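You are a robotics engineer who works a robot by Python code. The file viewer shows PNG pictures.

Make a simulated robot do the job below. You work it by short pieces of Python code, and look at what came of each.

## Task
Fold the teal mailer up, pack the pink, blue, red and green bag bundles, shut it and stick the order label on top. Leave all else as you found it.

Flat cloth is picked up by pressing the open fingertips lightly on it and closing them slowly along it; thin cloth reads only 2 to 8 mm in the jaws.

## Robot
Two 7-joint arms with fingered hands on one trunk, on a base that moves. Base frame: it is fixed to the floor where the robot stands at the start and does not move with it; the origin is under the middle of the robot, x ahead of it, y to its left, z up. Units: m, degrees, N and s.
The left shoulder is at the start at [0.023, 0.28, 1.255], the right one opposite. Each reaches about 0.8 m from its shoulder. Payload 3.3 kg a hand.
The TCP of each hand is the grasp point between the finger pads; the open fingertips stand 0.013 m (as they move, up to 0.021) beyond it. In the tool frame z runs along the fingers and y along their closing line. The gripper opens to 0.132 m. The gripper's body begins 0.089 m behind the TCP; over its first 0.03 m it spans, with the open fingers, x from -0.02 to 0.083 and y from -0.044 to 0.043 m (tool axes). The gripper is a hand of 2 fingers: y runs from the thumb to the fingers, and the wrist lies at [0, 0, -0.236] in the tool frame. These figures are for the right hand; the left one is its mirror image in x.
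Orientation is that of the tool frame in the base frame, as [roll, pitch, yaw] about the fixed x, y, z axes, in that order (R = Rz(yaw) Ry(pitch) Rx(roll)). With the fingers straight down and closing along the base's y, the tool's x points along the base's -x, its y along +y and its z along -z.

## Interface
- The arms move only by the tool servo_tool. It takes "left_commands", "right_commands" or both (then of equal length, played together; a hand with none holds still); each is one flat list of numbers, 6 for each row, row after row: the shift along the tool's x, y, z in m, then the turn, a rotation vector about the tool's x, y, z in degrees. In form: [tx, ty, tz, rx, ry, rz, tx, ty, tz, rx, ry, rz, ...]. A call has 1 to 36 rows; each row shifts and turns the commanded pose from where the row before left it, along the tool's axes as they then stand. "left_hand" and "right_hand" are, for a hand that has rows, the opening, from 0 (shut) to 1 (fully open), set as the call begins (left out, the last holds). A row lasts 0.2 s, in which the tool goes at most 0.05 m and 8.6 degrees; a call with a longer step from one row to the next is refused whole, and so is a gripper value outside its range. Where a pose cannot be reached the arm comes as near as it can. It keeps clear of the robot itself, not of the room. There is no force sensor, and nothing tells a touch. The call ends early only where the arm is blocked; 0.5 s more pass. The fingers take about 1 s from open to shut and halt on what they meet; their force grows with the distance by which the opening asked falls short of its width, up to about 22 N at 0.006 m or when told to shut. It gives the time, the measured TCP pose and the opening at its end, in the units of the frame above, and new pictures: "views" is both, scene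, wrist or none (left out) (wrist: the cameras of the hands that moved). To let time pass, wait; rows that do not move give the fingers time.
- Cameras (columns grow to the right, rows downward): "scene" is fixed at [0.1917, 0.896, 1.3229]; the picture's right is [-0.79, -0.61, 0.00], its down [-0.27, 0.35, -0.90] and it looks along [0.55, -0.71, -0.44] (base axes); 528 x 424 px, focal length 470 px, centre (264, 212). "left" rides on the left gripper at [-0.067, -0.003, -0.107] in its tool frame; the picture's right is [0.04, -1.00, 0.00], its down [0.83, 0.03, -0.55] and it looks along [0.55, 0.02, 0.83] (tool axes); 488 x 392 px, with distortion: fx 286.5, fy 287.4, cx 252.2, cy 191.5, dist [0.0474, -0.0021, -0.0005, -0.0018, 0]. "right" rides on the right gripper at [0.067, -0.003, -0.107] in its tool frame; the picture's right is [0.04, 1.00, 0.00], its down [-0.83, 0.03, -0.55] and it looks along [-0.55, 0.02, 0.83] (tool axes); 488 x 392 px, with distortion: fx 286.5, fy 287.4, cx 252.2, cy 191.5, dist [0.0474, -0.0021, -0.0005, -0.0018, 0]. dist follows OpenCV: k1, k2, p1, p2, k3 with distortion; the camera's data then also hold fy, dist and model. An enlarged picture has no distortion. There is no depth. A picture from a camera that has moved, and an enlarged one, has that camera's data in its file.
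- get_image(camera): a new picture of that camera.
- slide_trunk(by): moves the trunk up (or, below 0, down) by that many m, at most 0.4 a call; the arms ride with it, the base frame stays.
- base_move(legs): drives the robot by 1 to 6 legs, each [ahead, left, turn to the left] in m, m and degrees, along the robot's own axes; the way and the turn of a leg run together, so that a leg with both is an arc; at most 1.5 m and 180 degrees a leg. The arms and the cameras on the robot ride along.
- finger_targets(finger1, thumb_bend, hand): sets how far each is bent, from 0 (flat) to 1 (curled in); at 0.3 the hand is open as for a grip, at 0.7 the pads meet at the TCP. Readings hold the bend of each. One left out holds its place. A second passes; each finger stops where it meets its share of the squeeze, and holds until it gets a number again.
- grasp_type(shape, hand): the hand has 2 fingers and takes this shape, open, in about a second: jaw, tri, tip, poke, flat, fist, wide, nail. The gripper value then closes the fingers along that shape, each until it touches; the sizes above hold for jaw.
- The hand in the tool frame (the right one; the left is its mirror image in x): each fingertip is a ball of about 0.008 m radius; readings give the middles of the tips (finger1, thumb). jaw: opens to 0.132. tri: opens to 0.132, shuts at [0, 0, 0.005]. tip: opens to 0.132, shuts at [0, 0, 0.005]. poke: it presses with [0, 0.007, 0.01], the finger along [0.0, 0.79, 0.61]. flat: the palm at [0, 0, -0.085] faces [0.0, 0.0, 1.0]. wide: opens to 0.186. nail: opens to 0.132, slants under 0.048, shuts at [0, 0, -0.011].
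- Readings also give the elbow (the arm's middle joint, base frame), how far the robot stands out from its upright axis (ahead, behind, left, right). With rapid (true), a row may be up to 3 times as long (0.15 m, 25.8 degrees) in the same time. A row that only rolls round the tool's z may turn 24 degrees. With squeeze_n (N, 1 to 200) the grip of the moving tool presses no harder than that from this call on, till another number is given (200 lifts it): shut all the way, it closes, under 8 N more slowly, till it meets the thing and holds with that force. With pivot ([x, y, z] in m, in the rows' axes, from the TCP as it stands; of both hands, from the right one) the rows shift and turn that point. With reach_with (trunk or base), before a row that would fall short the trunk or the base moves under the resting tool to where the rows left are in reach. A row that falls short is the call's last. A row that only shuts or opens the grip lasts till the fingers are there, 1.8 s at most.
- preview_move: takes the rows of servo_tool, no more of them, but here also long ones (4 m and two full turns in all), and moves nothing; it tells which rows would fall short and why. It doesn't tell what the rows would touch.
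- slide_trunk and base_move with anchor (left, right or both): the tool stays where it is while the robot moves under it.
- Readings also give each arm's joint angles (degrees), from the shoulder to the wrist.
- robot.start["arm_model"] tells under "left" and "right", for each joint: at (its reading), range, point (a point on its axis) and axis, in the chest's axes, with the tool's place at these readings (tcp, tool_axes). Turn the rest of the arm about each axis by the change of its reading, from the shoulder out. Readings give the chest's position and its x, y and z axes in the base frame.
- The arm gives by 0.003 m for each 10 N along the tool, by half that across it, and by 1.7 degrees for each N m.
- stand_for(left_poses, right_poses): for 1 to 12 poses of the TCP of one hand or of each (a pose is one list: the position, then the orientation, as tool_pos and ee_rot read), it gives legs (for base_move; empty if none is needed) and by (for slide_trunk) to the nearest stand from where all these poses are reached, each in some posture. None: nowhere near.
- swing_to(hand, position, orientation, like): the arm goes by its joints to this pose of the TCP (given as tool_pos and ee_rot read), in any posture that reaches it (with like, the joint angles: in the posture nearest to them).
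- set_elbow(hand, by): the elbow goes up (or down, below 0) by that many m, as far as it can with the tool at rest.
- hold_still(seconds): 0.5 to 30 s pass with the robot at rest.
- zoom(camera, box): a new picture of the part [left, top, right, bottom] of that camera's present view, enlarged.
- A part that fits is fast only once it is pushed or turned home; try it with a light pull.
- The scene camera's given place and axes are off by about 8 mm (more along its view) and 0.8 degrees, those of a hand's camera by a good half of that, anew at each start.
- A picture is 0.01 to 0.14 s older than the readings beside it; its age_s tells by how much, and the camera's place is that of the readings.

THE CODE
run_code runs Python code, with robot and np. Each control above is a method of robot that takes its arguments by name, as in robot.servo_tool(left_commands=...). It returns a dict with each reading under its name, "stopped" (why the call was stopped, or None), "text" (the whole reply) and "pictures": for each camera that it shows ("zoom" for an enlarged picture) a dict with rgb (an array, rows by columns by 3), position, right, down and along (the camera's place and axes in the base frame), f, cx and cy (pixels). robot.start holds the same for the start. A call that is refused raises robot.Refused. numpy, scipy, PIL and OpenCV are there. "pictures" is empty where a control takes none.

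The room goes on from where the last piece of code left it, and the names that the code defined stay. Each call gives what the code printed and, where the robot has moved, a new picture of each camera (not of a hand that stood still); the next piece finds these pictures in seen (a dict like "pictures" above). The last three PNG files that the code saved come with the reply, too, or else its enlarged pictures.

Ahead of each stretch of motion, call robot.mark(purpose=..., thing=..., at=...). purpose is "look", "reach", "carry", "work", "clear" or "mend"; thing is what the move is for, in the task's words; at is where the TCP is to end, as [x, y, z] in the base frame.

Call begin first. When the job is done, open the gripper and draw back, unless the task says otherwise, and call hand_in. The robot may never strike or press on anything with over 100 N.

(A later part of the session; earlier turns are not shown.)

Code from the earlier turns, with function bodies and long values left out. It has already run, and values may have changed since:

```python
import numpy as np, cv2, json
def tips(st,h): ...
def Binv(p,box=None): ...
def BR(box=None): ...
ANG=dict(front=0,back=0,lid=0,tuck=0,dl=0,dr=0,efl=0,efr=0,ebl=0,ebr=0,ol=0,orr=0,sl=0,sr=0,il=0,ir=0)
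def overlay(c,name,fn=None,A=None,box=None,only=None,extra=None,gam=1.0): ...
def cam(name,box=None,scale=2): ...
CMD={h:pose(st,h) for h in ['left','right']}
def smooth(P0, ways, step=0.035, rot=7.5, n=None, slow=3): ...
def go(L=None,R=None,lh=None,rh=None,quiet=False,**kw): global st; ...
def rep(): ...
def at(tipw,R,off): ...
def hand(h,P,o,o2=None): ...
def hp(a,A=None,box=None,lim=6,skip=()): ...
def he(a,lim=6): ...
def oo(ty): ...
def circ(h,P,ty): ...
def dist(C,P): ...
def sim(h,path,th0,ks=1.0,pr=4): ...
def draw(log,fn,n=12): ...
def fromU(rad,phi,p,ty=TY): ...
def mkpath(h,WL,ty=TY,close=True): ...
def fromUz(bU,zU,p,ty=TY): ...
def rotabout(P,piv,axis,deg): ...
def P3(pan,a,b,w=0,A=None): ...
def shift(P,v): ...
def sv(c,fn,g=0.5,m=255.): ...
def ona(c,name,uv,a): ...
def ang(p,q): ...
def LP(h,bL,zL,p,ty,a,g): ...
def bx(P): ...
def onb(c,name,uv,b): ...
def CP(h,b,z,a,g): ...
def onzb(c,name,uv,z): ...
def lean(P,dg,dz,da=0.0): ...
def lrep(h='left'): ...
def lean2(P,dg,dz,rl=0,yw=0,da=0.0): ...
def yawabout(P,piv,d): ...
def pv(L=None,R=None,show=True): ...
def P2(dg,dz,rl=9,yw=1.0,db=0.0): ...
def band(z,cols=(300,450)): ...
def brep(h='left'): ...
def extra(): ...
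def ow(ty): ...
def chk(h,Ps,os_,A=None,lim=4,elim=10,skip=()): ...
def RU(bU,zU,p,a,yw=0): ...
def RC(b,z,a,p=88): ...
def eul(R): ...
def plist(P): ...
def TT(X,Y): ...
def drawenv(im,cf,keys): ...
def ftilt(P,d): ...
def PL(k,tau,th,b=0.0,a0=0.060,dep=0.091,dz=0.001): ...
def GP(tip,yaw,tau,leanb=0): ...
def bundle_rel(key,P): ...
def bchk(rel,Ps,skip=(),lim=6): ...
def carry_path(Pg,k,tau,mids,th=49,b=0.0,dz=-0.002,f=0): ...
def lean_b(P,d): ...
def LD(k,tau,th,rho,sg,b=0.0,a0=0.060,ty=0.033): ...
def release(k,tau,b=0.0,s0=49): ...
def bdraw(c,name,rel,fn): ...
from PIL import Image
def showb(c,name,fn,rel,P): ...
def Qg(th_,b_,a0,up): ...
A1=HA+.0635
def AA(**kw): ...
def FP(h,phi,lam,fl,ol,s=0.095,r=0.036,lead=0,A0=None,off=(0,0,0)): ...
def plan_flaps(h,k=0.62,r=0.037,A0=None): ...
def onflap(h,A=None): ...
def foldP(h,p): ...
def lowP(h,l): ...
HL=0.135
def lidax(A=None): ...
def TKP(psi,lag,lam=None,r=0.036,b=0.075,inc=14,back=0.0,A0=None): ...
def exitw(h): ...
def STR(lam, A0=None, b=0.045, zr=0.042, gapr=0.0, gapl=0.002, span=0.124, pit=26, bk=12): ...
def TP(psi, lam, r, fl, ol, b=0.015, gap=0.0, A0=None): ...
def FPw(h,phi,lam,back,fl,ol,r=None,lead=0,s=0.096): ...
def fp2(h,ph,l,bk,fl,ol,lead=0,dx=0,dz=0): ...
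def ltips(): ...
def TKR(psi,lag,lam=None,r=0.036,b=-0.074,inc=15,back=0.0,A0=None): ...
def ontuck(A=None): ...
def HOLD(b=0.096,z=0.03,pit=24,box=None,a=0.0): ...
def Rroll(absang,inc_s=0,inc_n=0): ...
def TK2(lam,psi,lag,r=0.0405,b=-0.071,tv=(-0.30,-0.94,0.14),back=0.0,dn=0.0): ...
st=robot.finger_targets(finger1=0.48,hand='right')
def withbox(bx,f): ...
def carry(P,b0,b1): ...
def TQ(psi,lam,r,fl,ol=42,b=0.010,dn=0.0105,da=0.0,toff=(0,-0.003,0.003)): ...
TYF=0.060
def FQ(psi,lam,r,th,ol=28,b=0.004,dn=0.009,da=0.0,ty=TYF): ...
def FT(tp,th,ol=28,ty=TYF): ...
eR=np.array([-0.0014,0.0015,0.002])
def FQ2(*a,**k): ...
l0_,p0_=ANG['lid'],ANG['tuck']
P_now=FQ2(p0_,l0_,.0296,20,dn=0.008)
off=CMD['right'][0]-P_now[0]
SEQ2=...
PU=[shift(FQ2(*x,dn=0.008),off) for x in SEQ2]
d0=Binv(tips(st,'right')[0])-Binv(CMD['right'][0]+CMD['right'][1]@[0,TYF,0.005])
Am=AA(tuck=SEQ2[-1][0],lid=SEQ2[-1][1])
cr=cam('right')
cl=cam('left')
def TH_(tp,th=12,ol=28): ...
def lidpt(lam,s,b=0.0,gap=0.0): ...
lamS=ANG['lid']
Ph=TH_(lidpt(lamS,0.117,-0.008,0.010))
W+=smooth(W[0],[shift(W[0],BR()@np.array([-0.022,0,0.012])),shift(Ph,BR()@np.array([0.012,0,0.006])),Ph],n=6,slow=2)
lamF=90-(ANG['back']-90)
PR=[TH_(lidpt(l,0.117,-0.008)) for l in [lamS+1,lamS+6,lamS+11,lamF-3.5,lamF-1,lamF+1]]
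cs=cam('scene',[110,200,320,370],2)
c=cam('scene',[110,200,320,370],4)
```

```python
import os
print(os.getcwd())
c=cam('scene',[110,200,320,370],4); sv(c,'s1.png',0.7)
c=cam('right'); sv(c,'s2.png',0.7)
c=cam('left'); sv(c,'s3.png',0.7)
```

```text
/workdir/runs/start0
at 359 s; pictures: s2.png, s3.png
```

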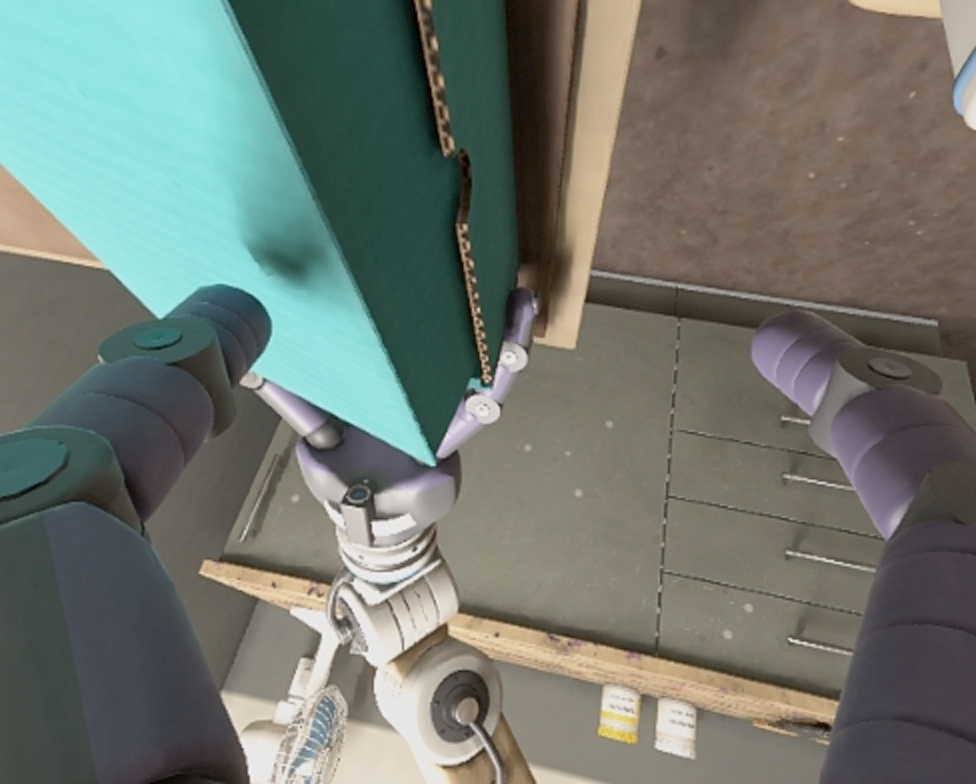

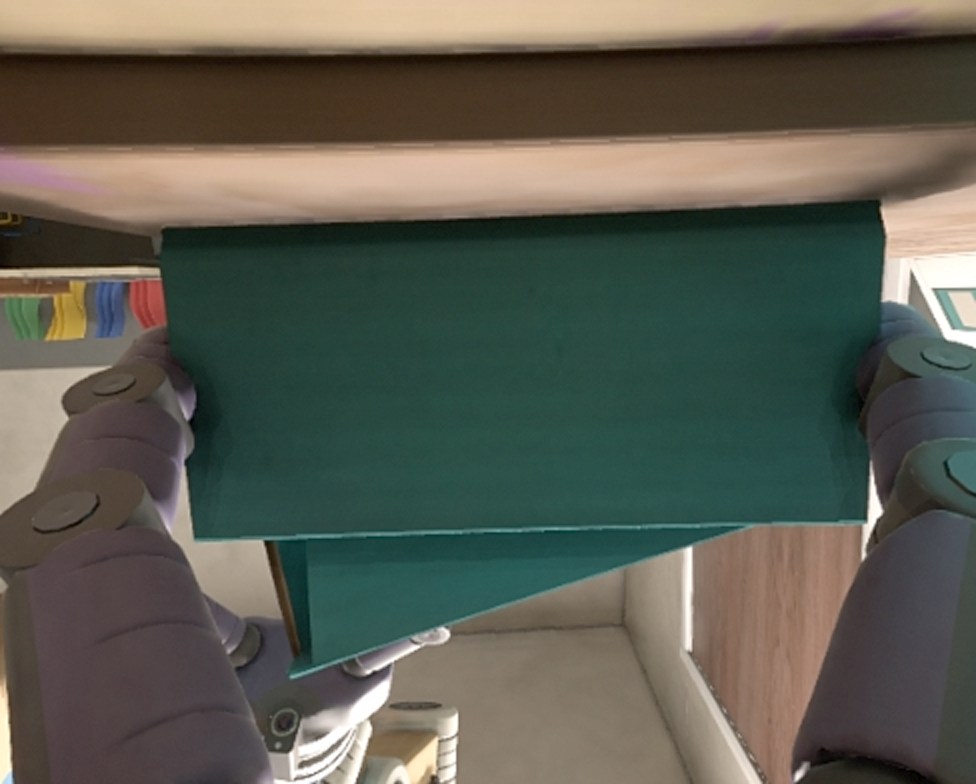

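View /workdir/runs/start0/s1.png

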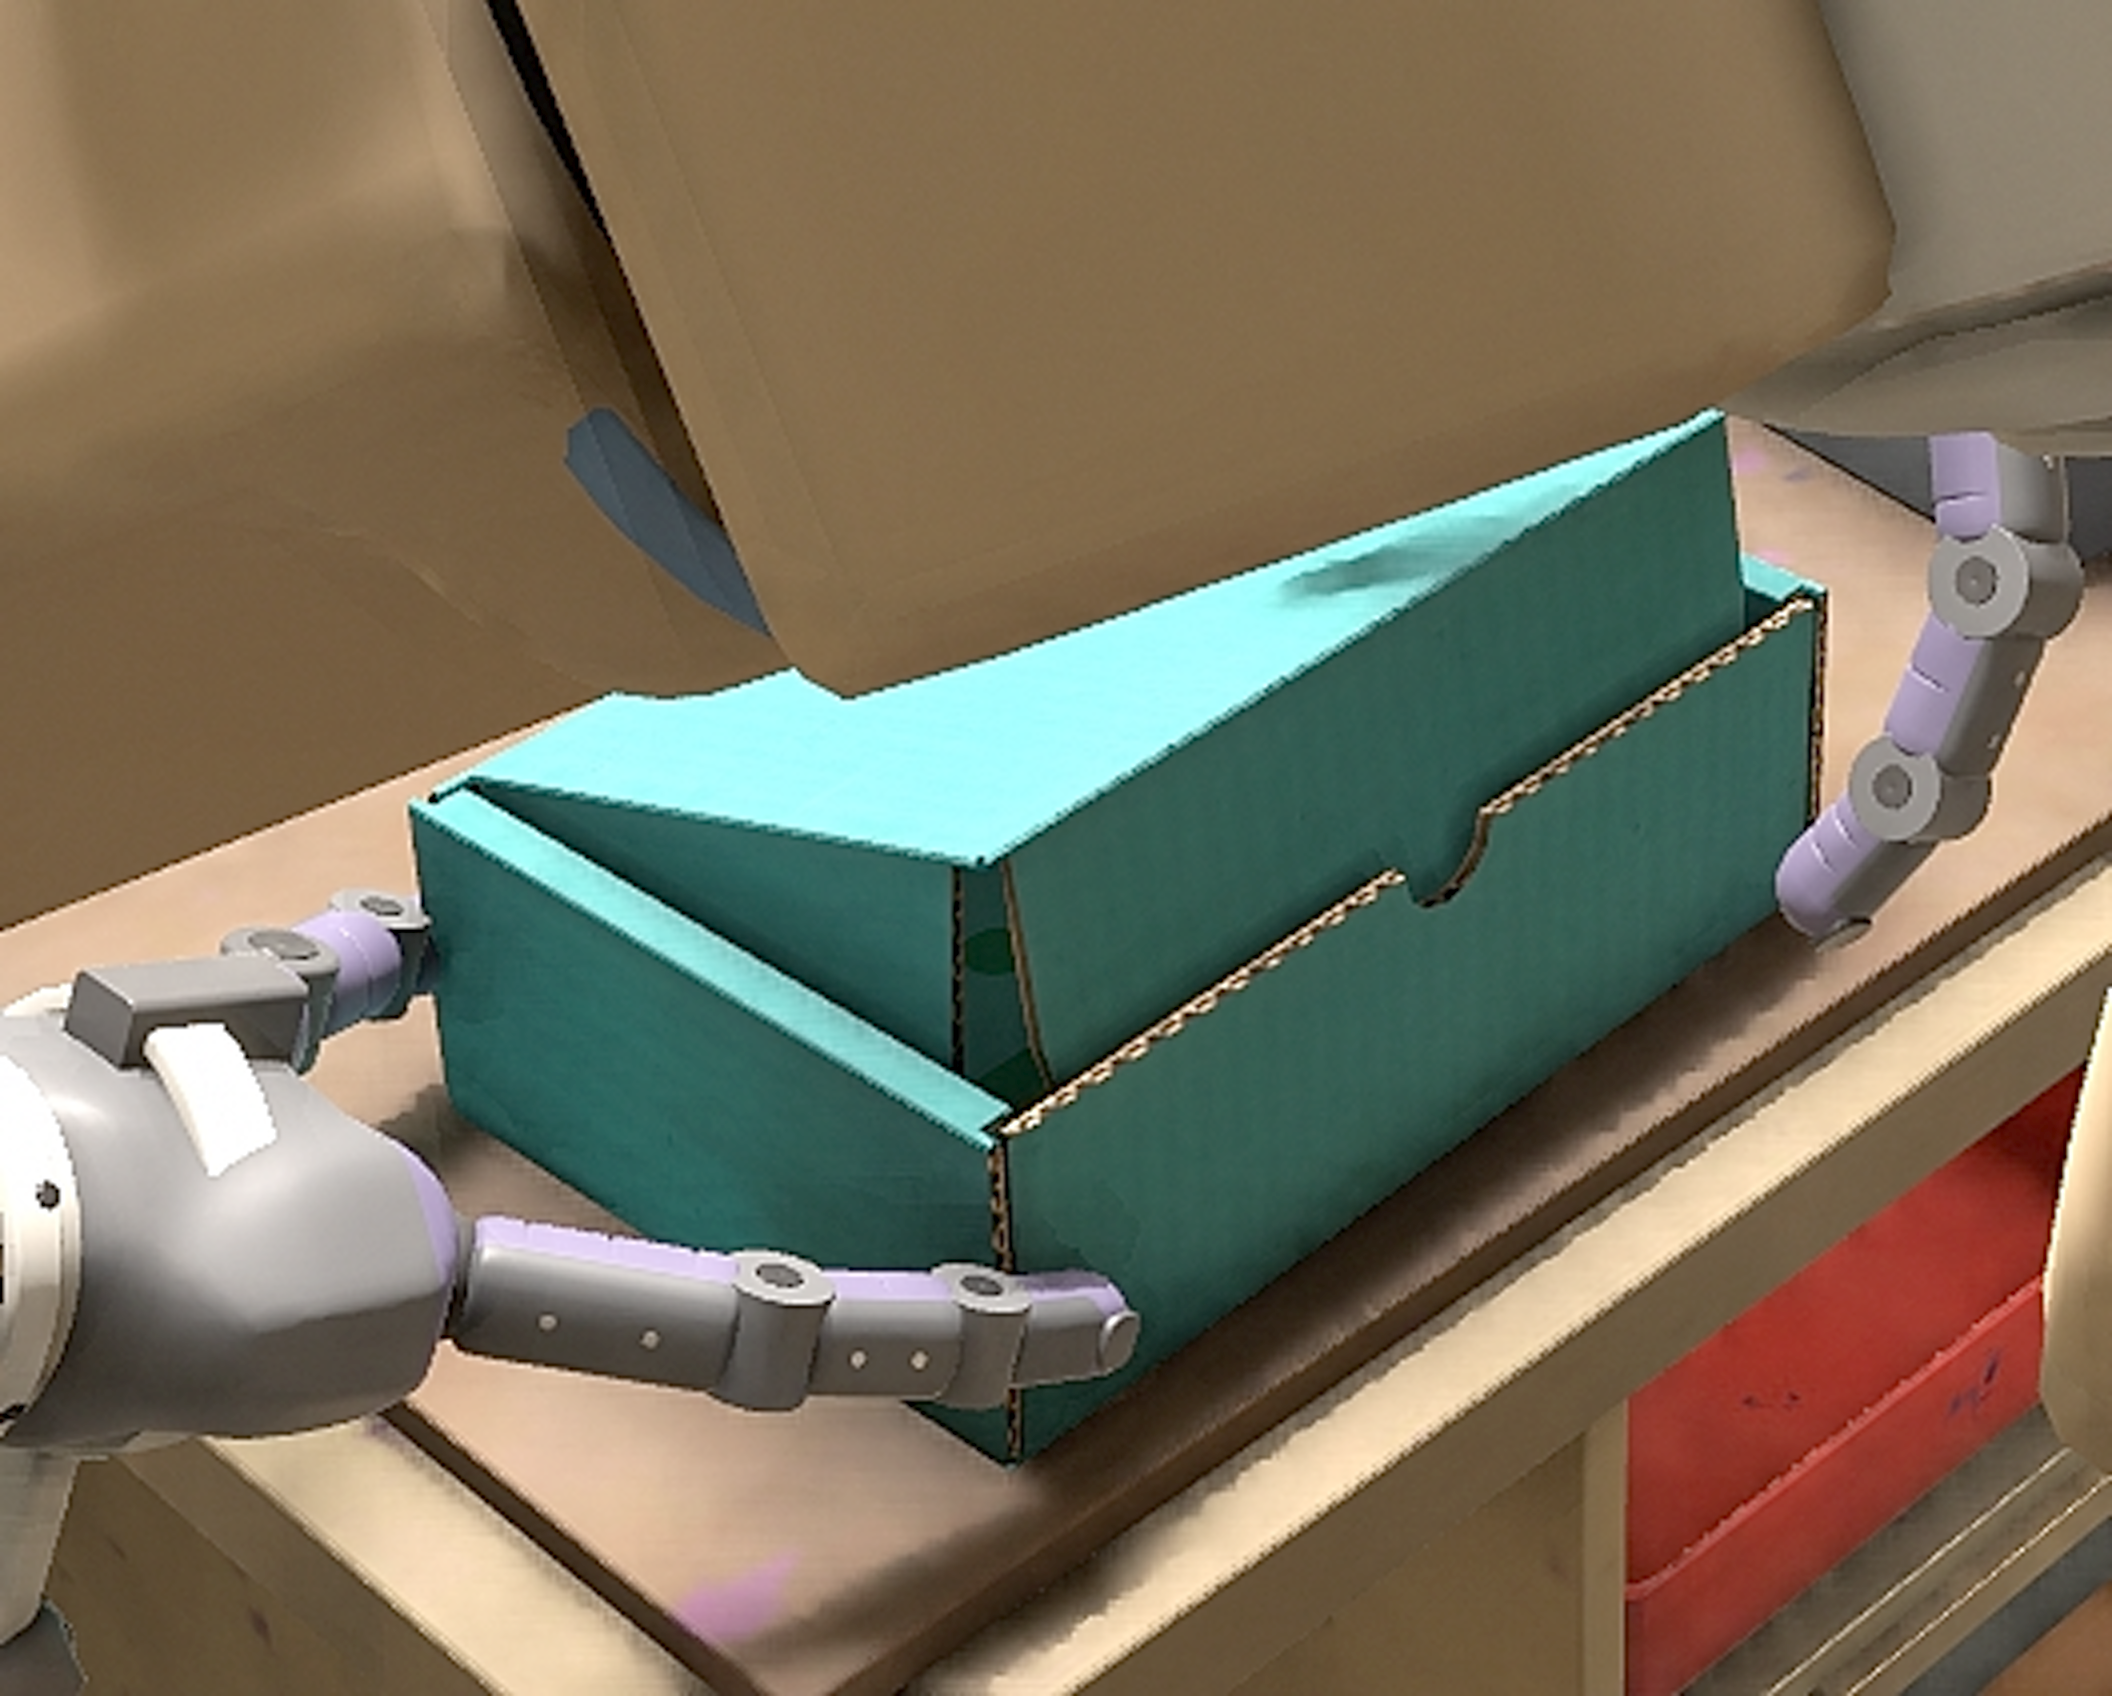

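```python
robot.mark(purpose='work',thing='mailer lid',at=[float(x) for x in PR[-1][0]])
if pv([CMD['left']],PR[:4]): go([CMD['left']],PR[:4],lh=0.97)
c=cam('scene',[110,200,320,370],2); sv(c,'s1.png',0.7)
```

```text
4 rows | ['every row is in reach']
t 360.4 chest [0.2534, 0.4238, 1.2576] stopped None
  left [0.6687 0.4919 0.8399] err mm [ 1.7 -2.8 -0.7] deg [ 0.4 -0.3  0.1] gap 0.181 q [61.8, 36.4, -111.1, 68.7, -0.3, 41.7, -39.2] el [0.5236, 0.8311, 1.13]
  right [0.5596 0.3959 0.8848] err mm [-1.9  0.4  1.7] deg [-0.1 -0.3  0. ] gap 0.1031 q [94.7, 8.6, -124.7, 115.9, -29.5, -26.2, 3.6] el [0.5298, 0.0932, 1.2619]
at 360 s; pictures: scene, right, left, s1.png
```

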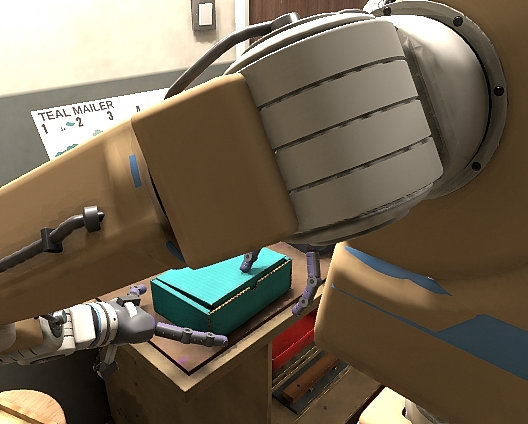

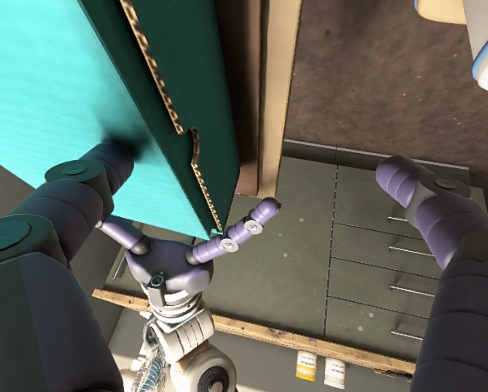

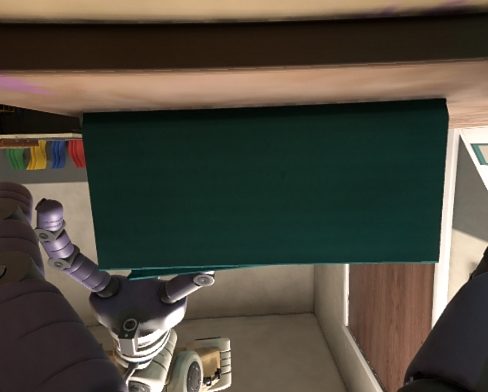

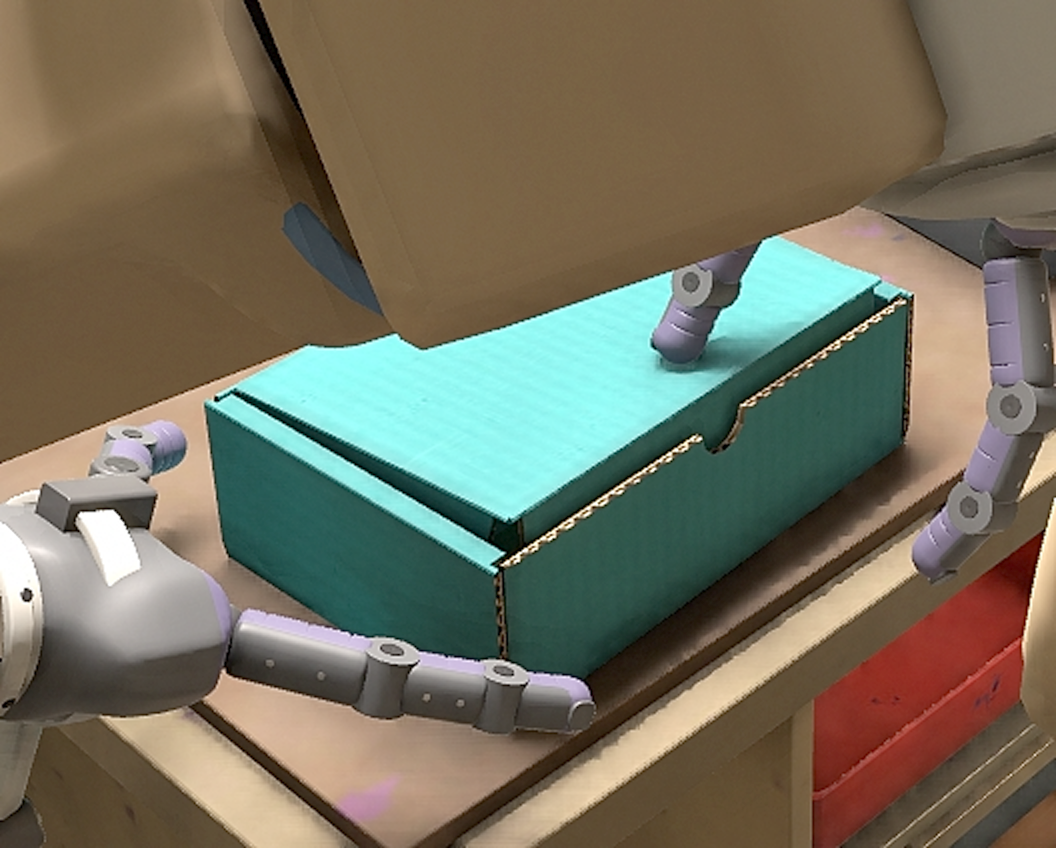

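```python
if pv(None,PR[4:]): go(None,PR[4:])
c=cam('scene',[110,200,320,370],2); sv(c,'s1.png',0.7)
c=cam('left'); sv(c,'s3.png',0.7)
print(tips(st,'right'))
```

```text
2 rows | ['every row is in reach']
t 361.1 chest [0.2534, 0.4237, 1.2576] stopped None
  left [0.6687 0.492  0.84  ] err mm [ 1.7 -2.7 -0.6] deg [ 0.4 -0.3  0.1] gap 0.181 q [61.8, 36.5, -111.1, 68.7, -0.3, 41.7, -39.2] el [0.5236, 0.8311, 1.13]
  right [0.5604 0.3966 0.8749] err mm [-0.2  1.1  1. ] deg [-0.1 -0.3  0. ] gap 0.1025 q [93.2, 8.5, -125.3, 115.0, -28.7, -27.0, 2.4] el [0.5291, 0.092, 1.2538]
[[0.5036 0.4075 0.8595]
 [0.6209 0.3906 0.8815]]
at 361 s; pictures: scene, right, s1.png, s3.png
```

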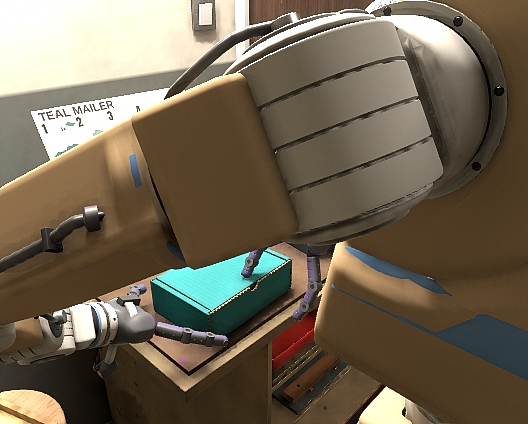

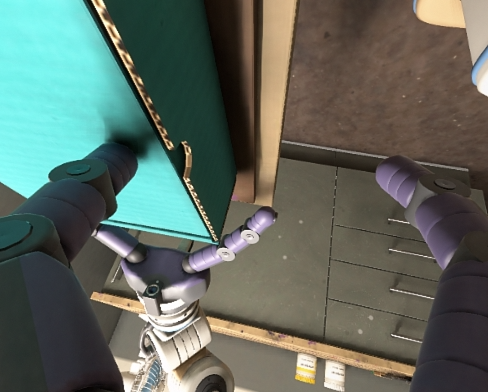

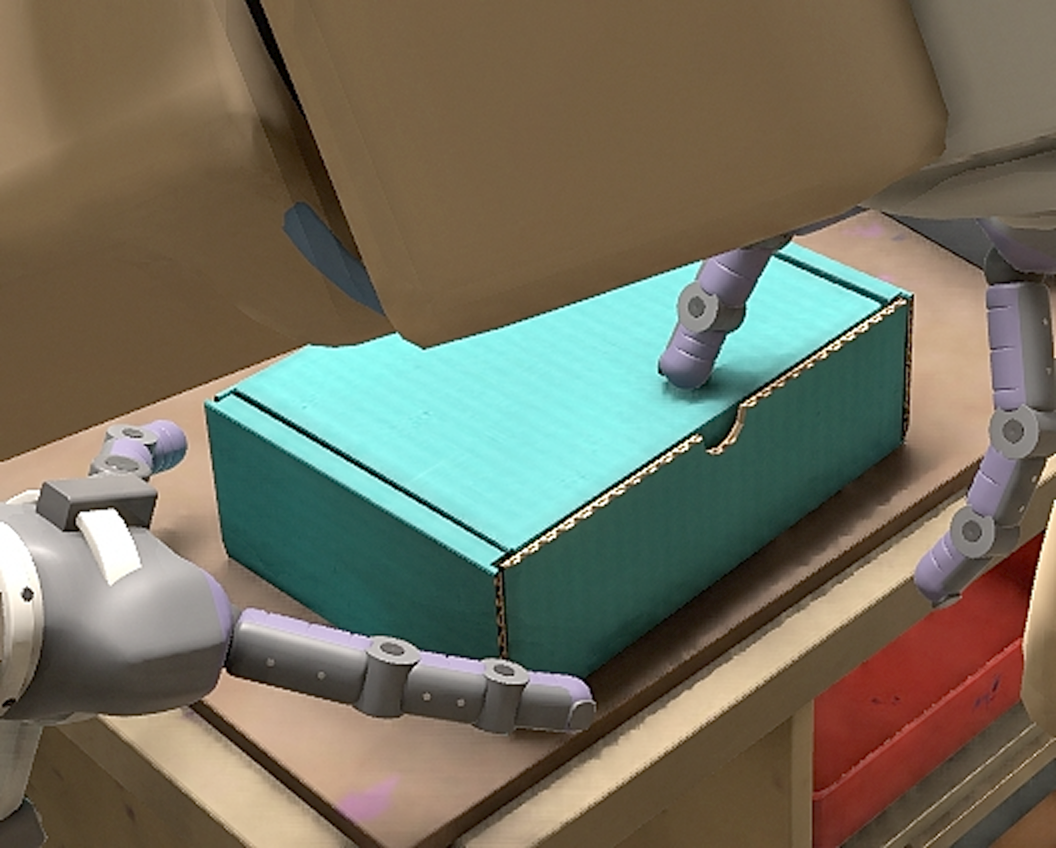

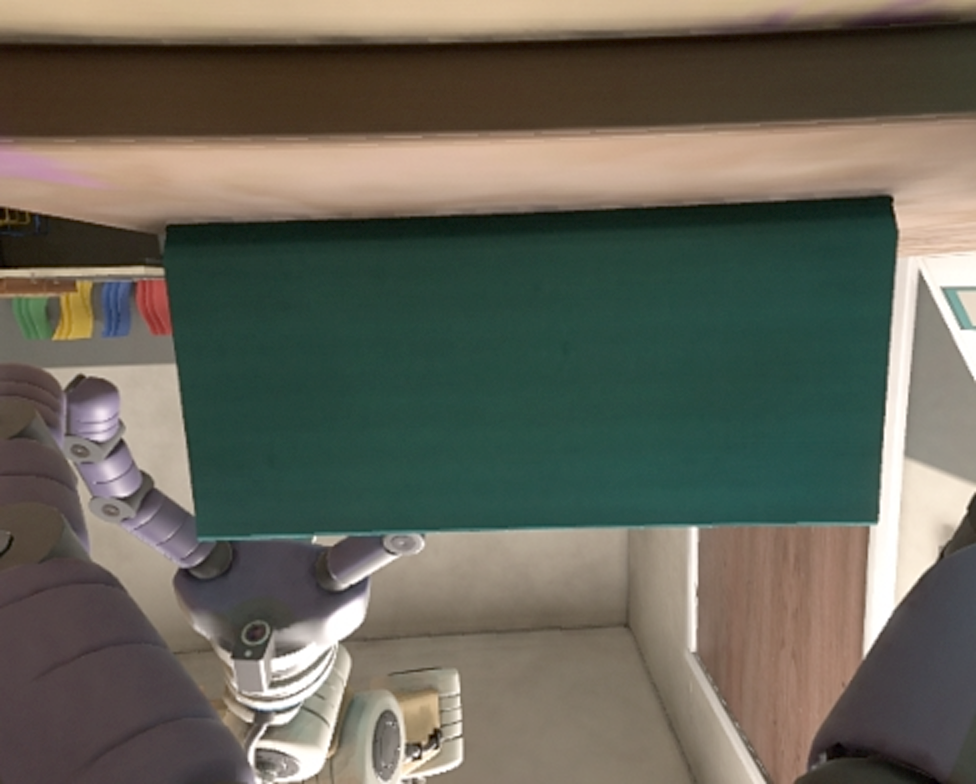

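```python
L_=sorted(os.listdir('pics'));print(len(L_));print(L_[:30]);print(L_[-30:])
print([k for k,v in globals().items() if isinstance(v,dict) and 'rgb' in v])
```

```text
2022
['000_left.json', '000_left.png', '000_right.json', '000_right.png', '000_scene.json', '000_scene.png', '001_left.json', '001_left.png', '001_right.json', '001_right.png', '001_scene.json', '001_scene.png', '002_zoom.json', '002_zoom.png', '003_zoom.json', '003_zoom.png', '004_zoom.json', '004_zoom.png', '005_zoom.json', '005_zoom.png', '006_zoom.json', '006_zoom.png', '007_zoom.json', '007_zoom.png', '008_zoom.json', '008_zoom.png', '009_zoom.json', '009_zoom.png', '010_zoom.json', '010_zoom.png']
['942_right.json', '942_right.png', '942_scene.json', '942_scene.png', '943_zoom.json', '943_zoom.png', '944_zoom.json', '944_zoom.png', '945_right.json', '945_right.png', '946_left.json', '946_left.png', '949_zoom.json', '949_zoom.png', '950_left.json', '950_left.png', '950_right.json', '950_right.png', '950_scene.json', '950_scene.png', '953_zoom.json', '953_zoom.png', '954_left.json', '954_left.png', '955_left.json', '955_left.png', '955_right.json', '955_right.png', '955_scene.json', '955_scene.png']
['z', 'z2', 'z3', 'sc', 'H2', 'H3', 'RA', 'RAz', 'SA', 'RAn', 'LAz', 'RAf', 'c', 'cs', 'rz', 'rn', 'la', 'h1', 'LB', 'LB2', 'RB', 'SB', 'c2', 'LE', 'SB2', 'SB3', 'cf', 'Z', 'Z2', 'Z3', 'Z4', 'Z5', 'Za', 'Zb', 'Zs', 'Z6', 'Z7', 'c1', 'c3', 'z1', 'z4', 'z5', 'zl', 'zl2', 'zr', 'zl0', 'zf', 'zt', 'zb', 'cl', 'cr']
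at 361 s; pictures: none, as the robot has not moved
```

```python
from PIL import ImageDraw
fs=[f for f in L_ if f.endswith('.png') and f.split('_')[0].isdigit() and int(f.split('_')[0])<48]
W,H=264,212
sheet=Image.new('RGB',(W*8,H*((len(fs)+7)//8)))
for i,f in enumerate(fs):
    im=Image.open('pics/'+f).convert('RGB').resize((W,H));ImageDraw.Draw(im).text((3,3),f,fill=(255,0,0));sheet.paste(im,(W*(i%8),H*(i//8)))
sheet.save('a.png');print(len(fs))
```

```text
55
at 361 s; pictures: none, as the robot has not moved
```

View /workdir/runs/start0/a.png

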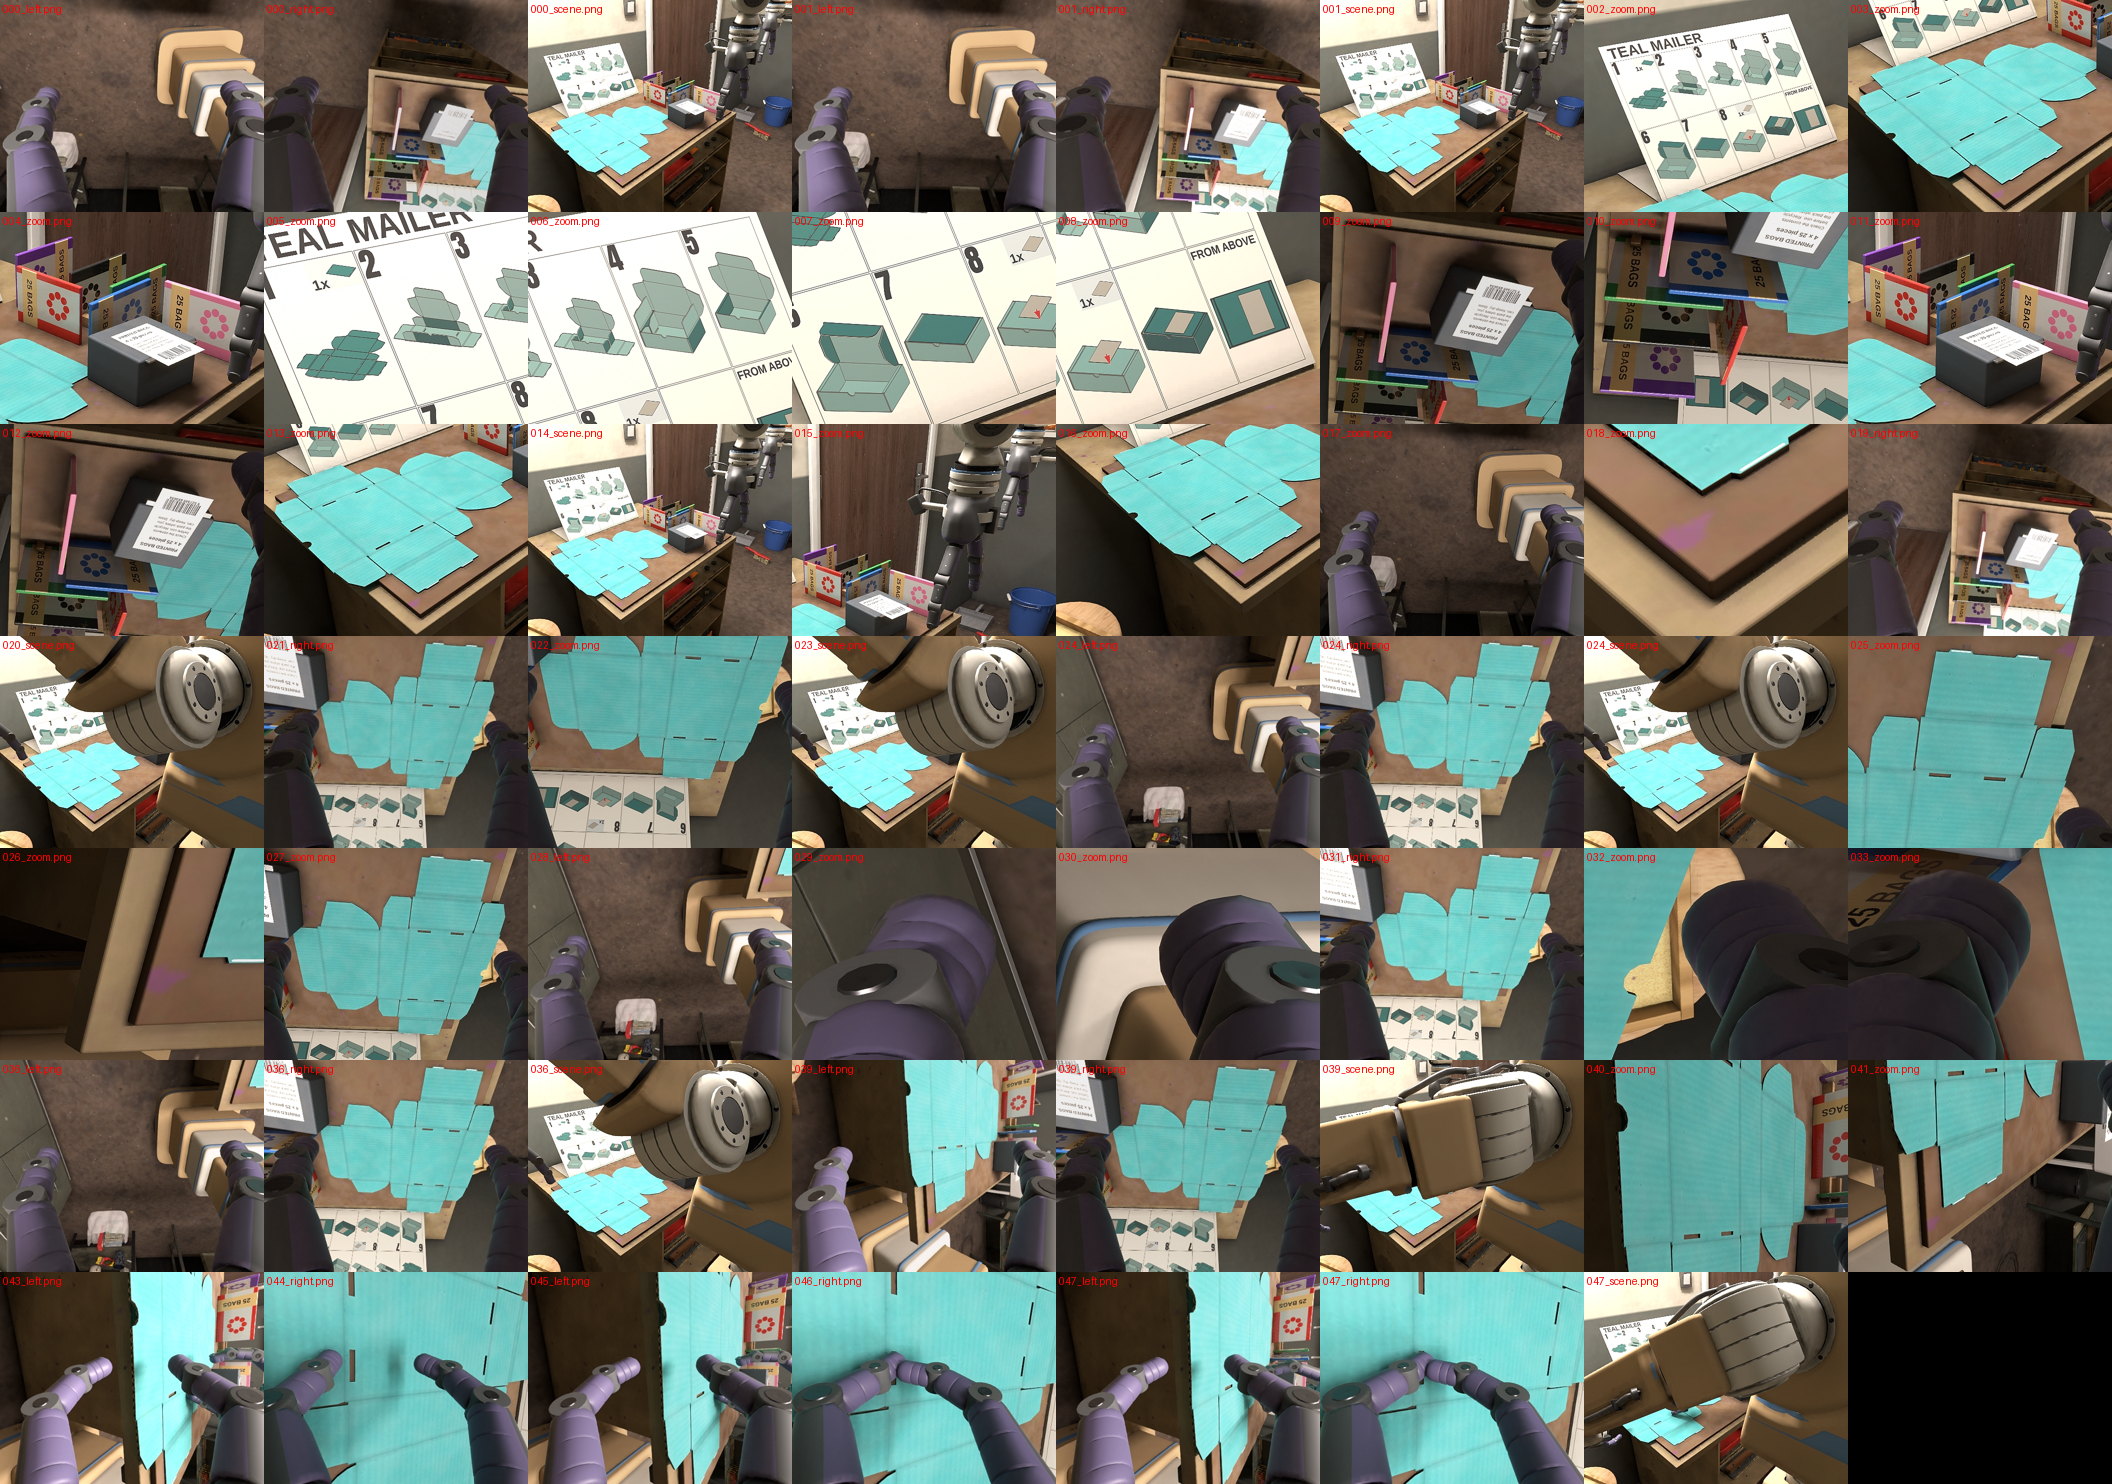

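```python
ims=[Image.open('pics/'+f).convert('RGB') for f in ('008_zoom.png','011_zoom.png','012_zoom.png','009_zoom.png')]
print([i.size for i in ims])
sheet=Image.new('RGB',(2000,1600))
for i,im in enumerate(ims): sheet.paste(im.resize((1000,800),Image.BICUBIC),(1000*(i%2),800*(i//2)))
sheet.save('b.png')
```

```text
[(528, 424), (528, 424), (488, 392), (488, 392)]
at 361 s; pictures: b.png
```

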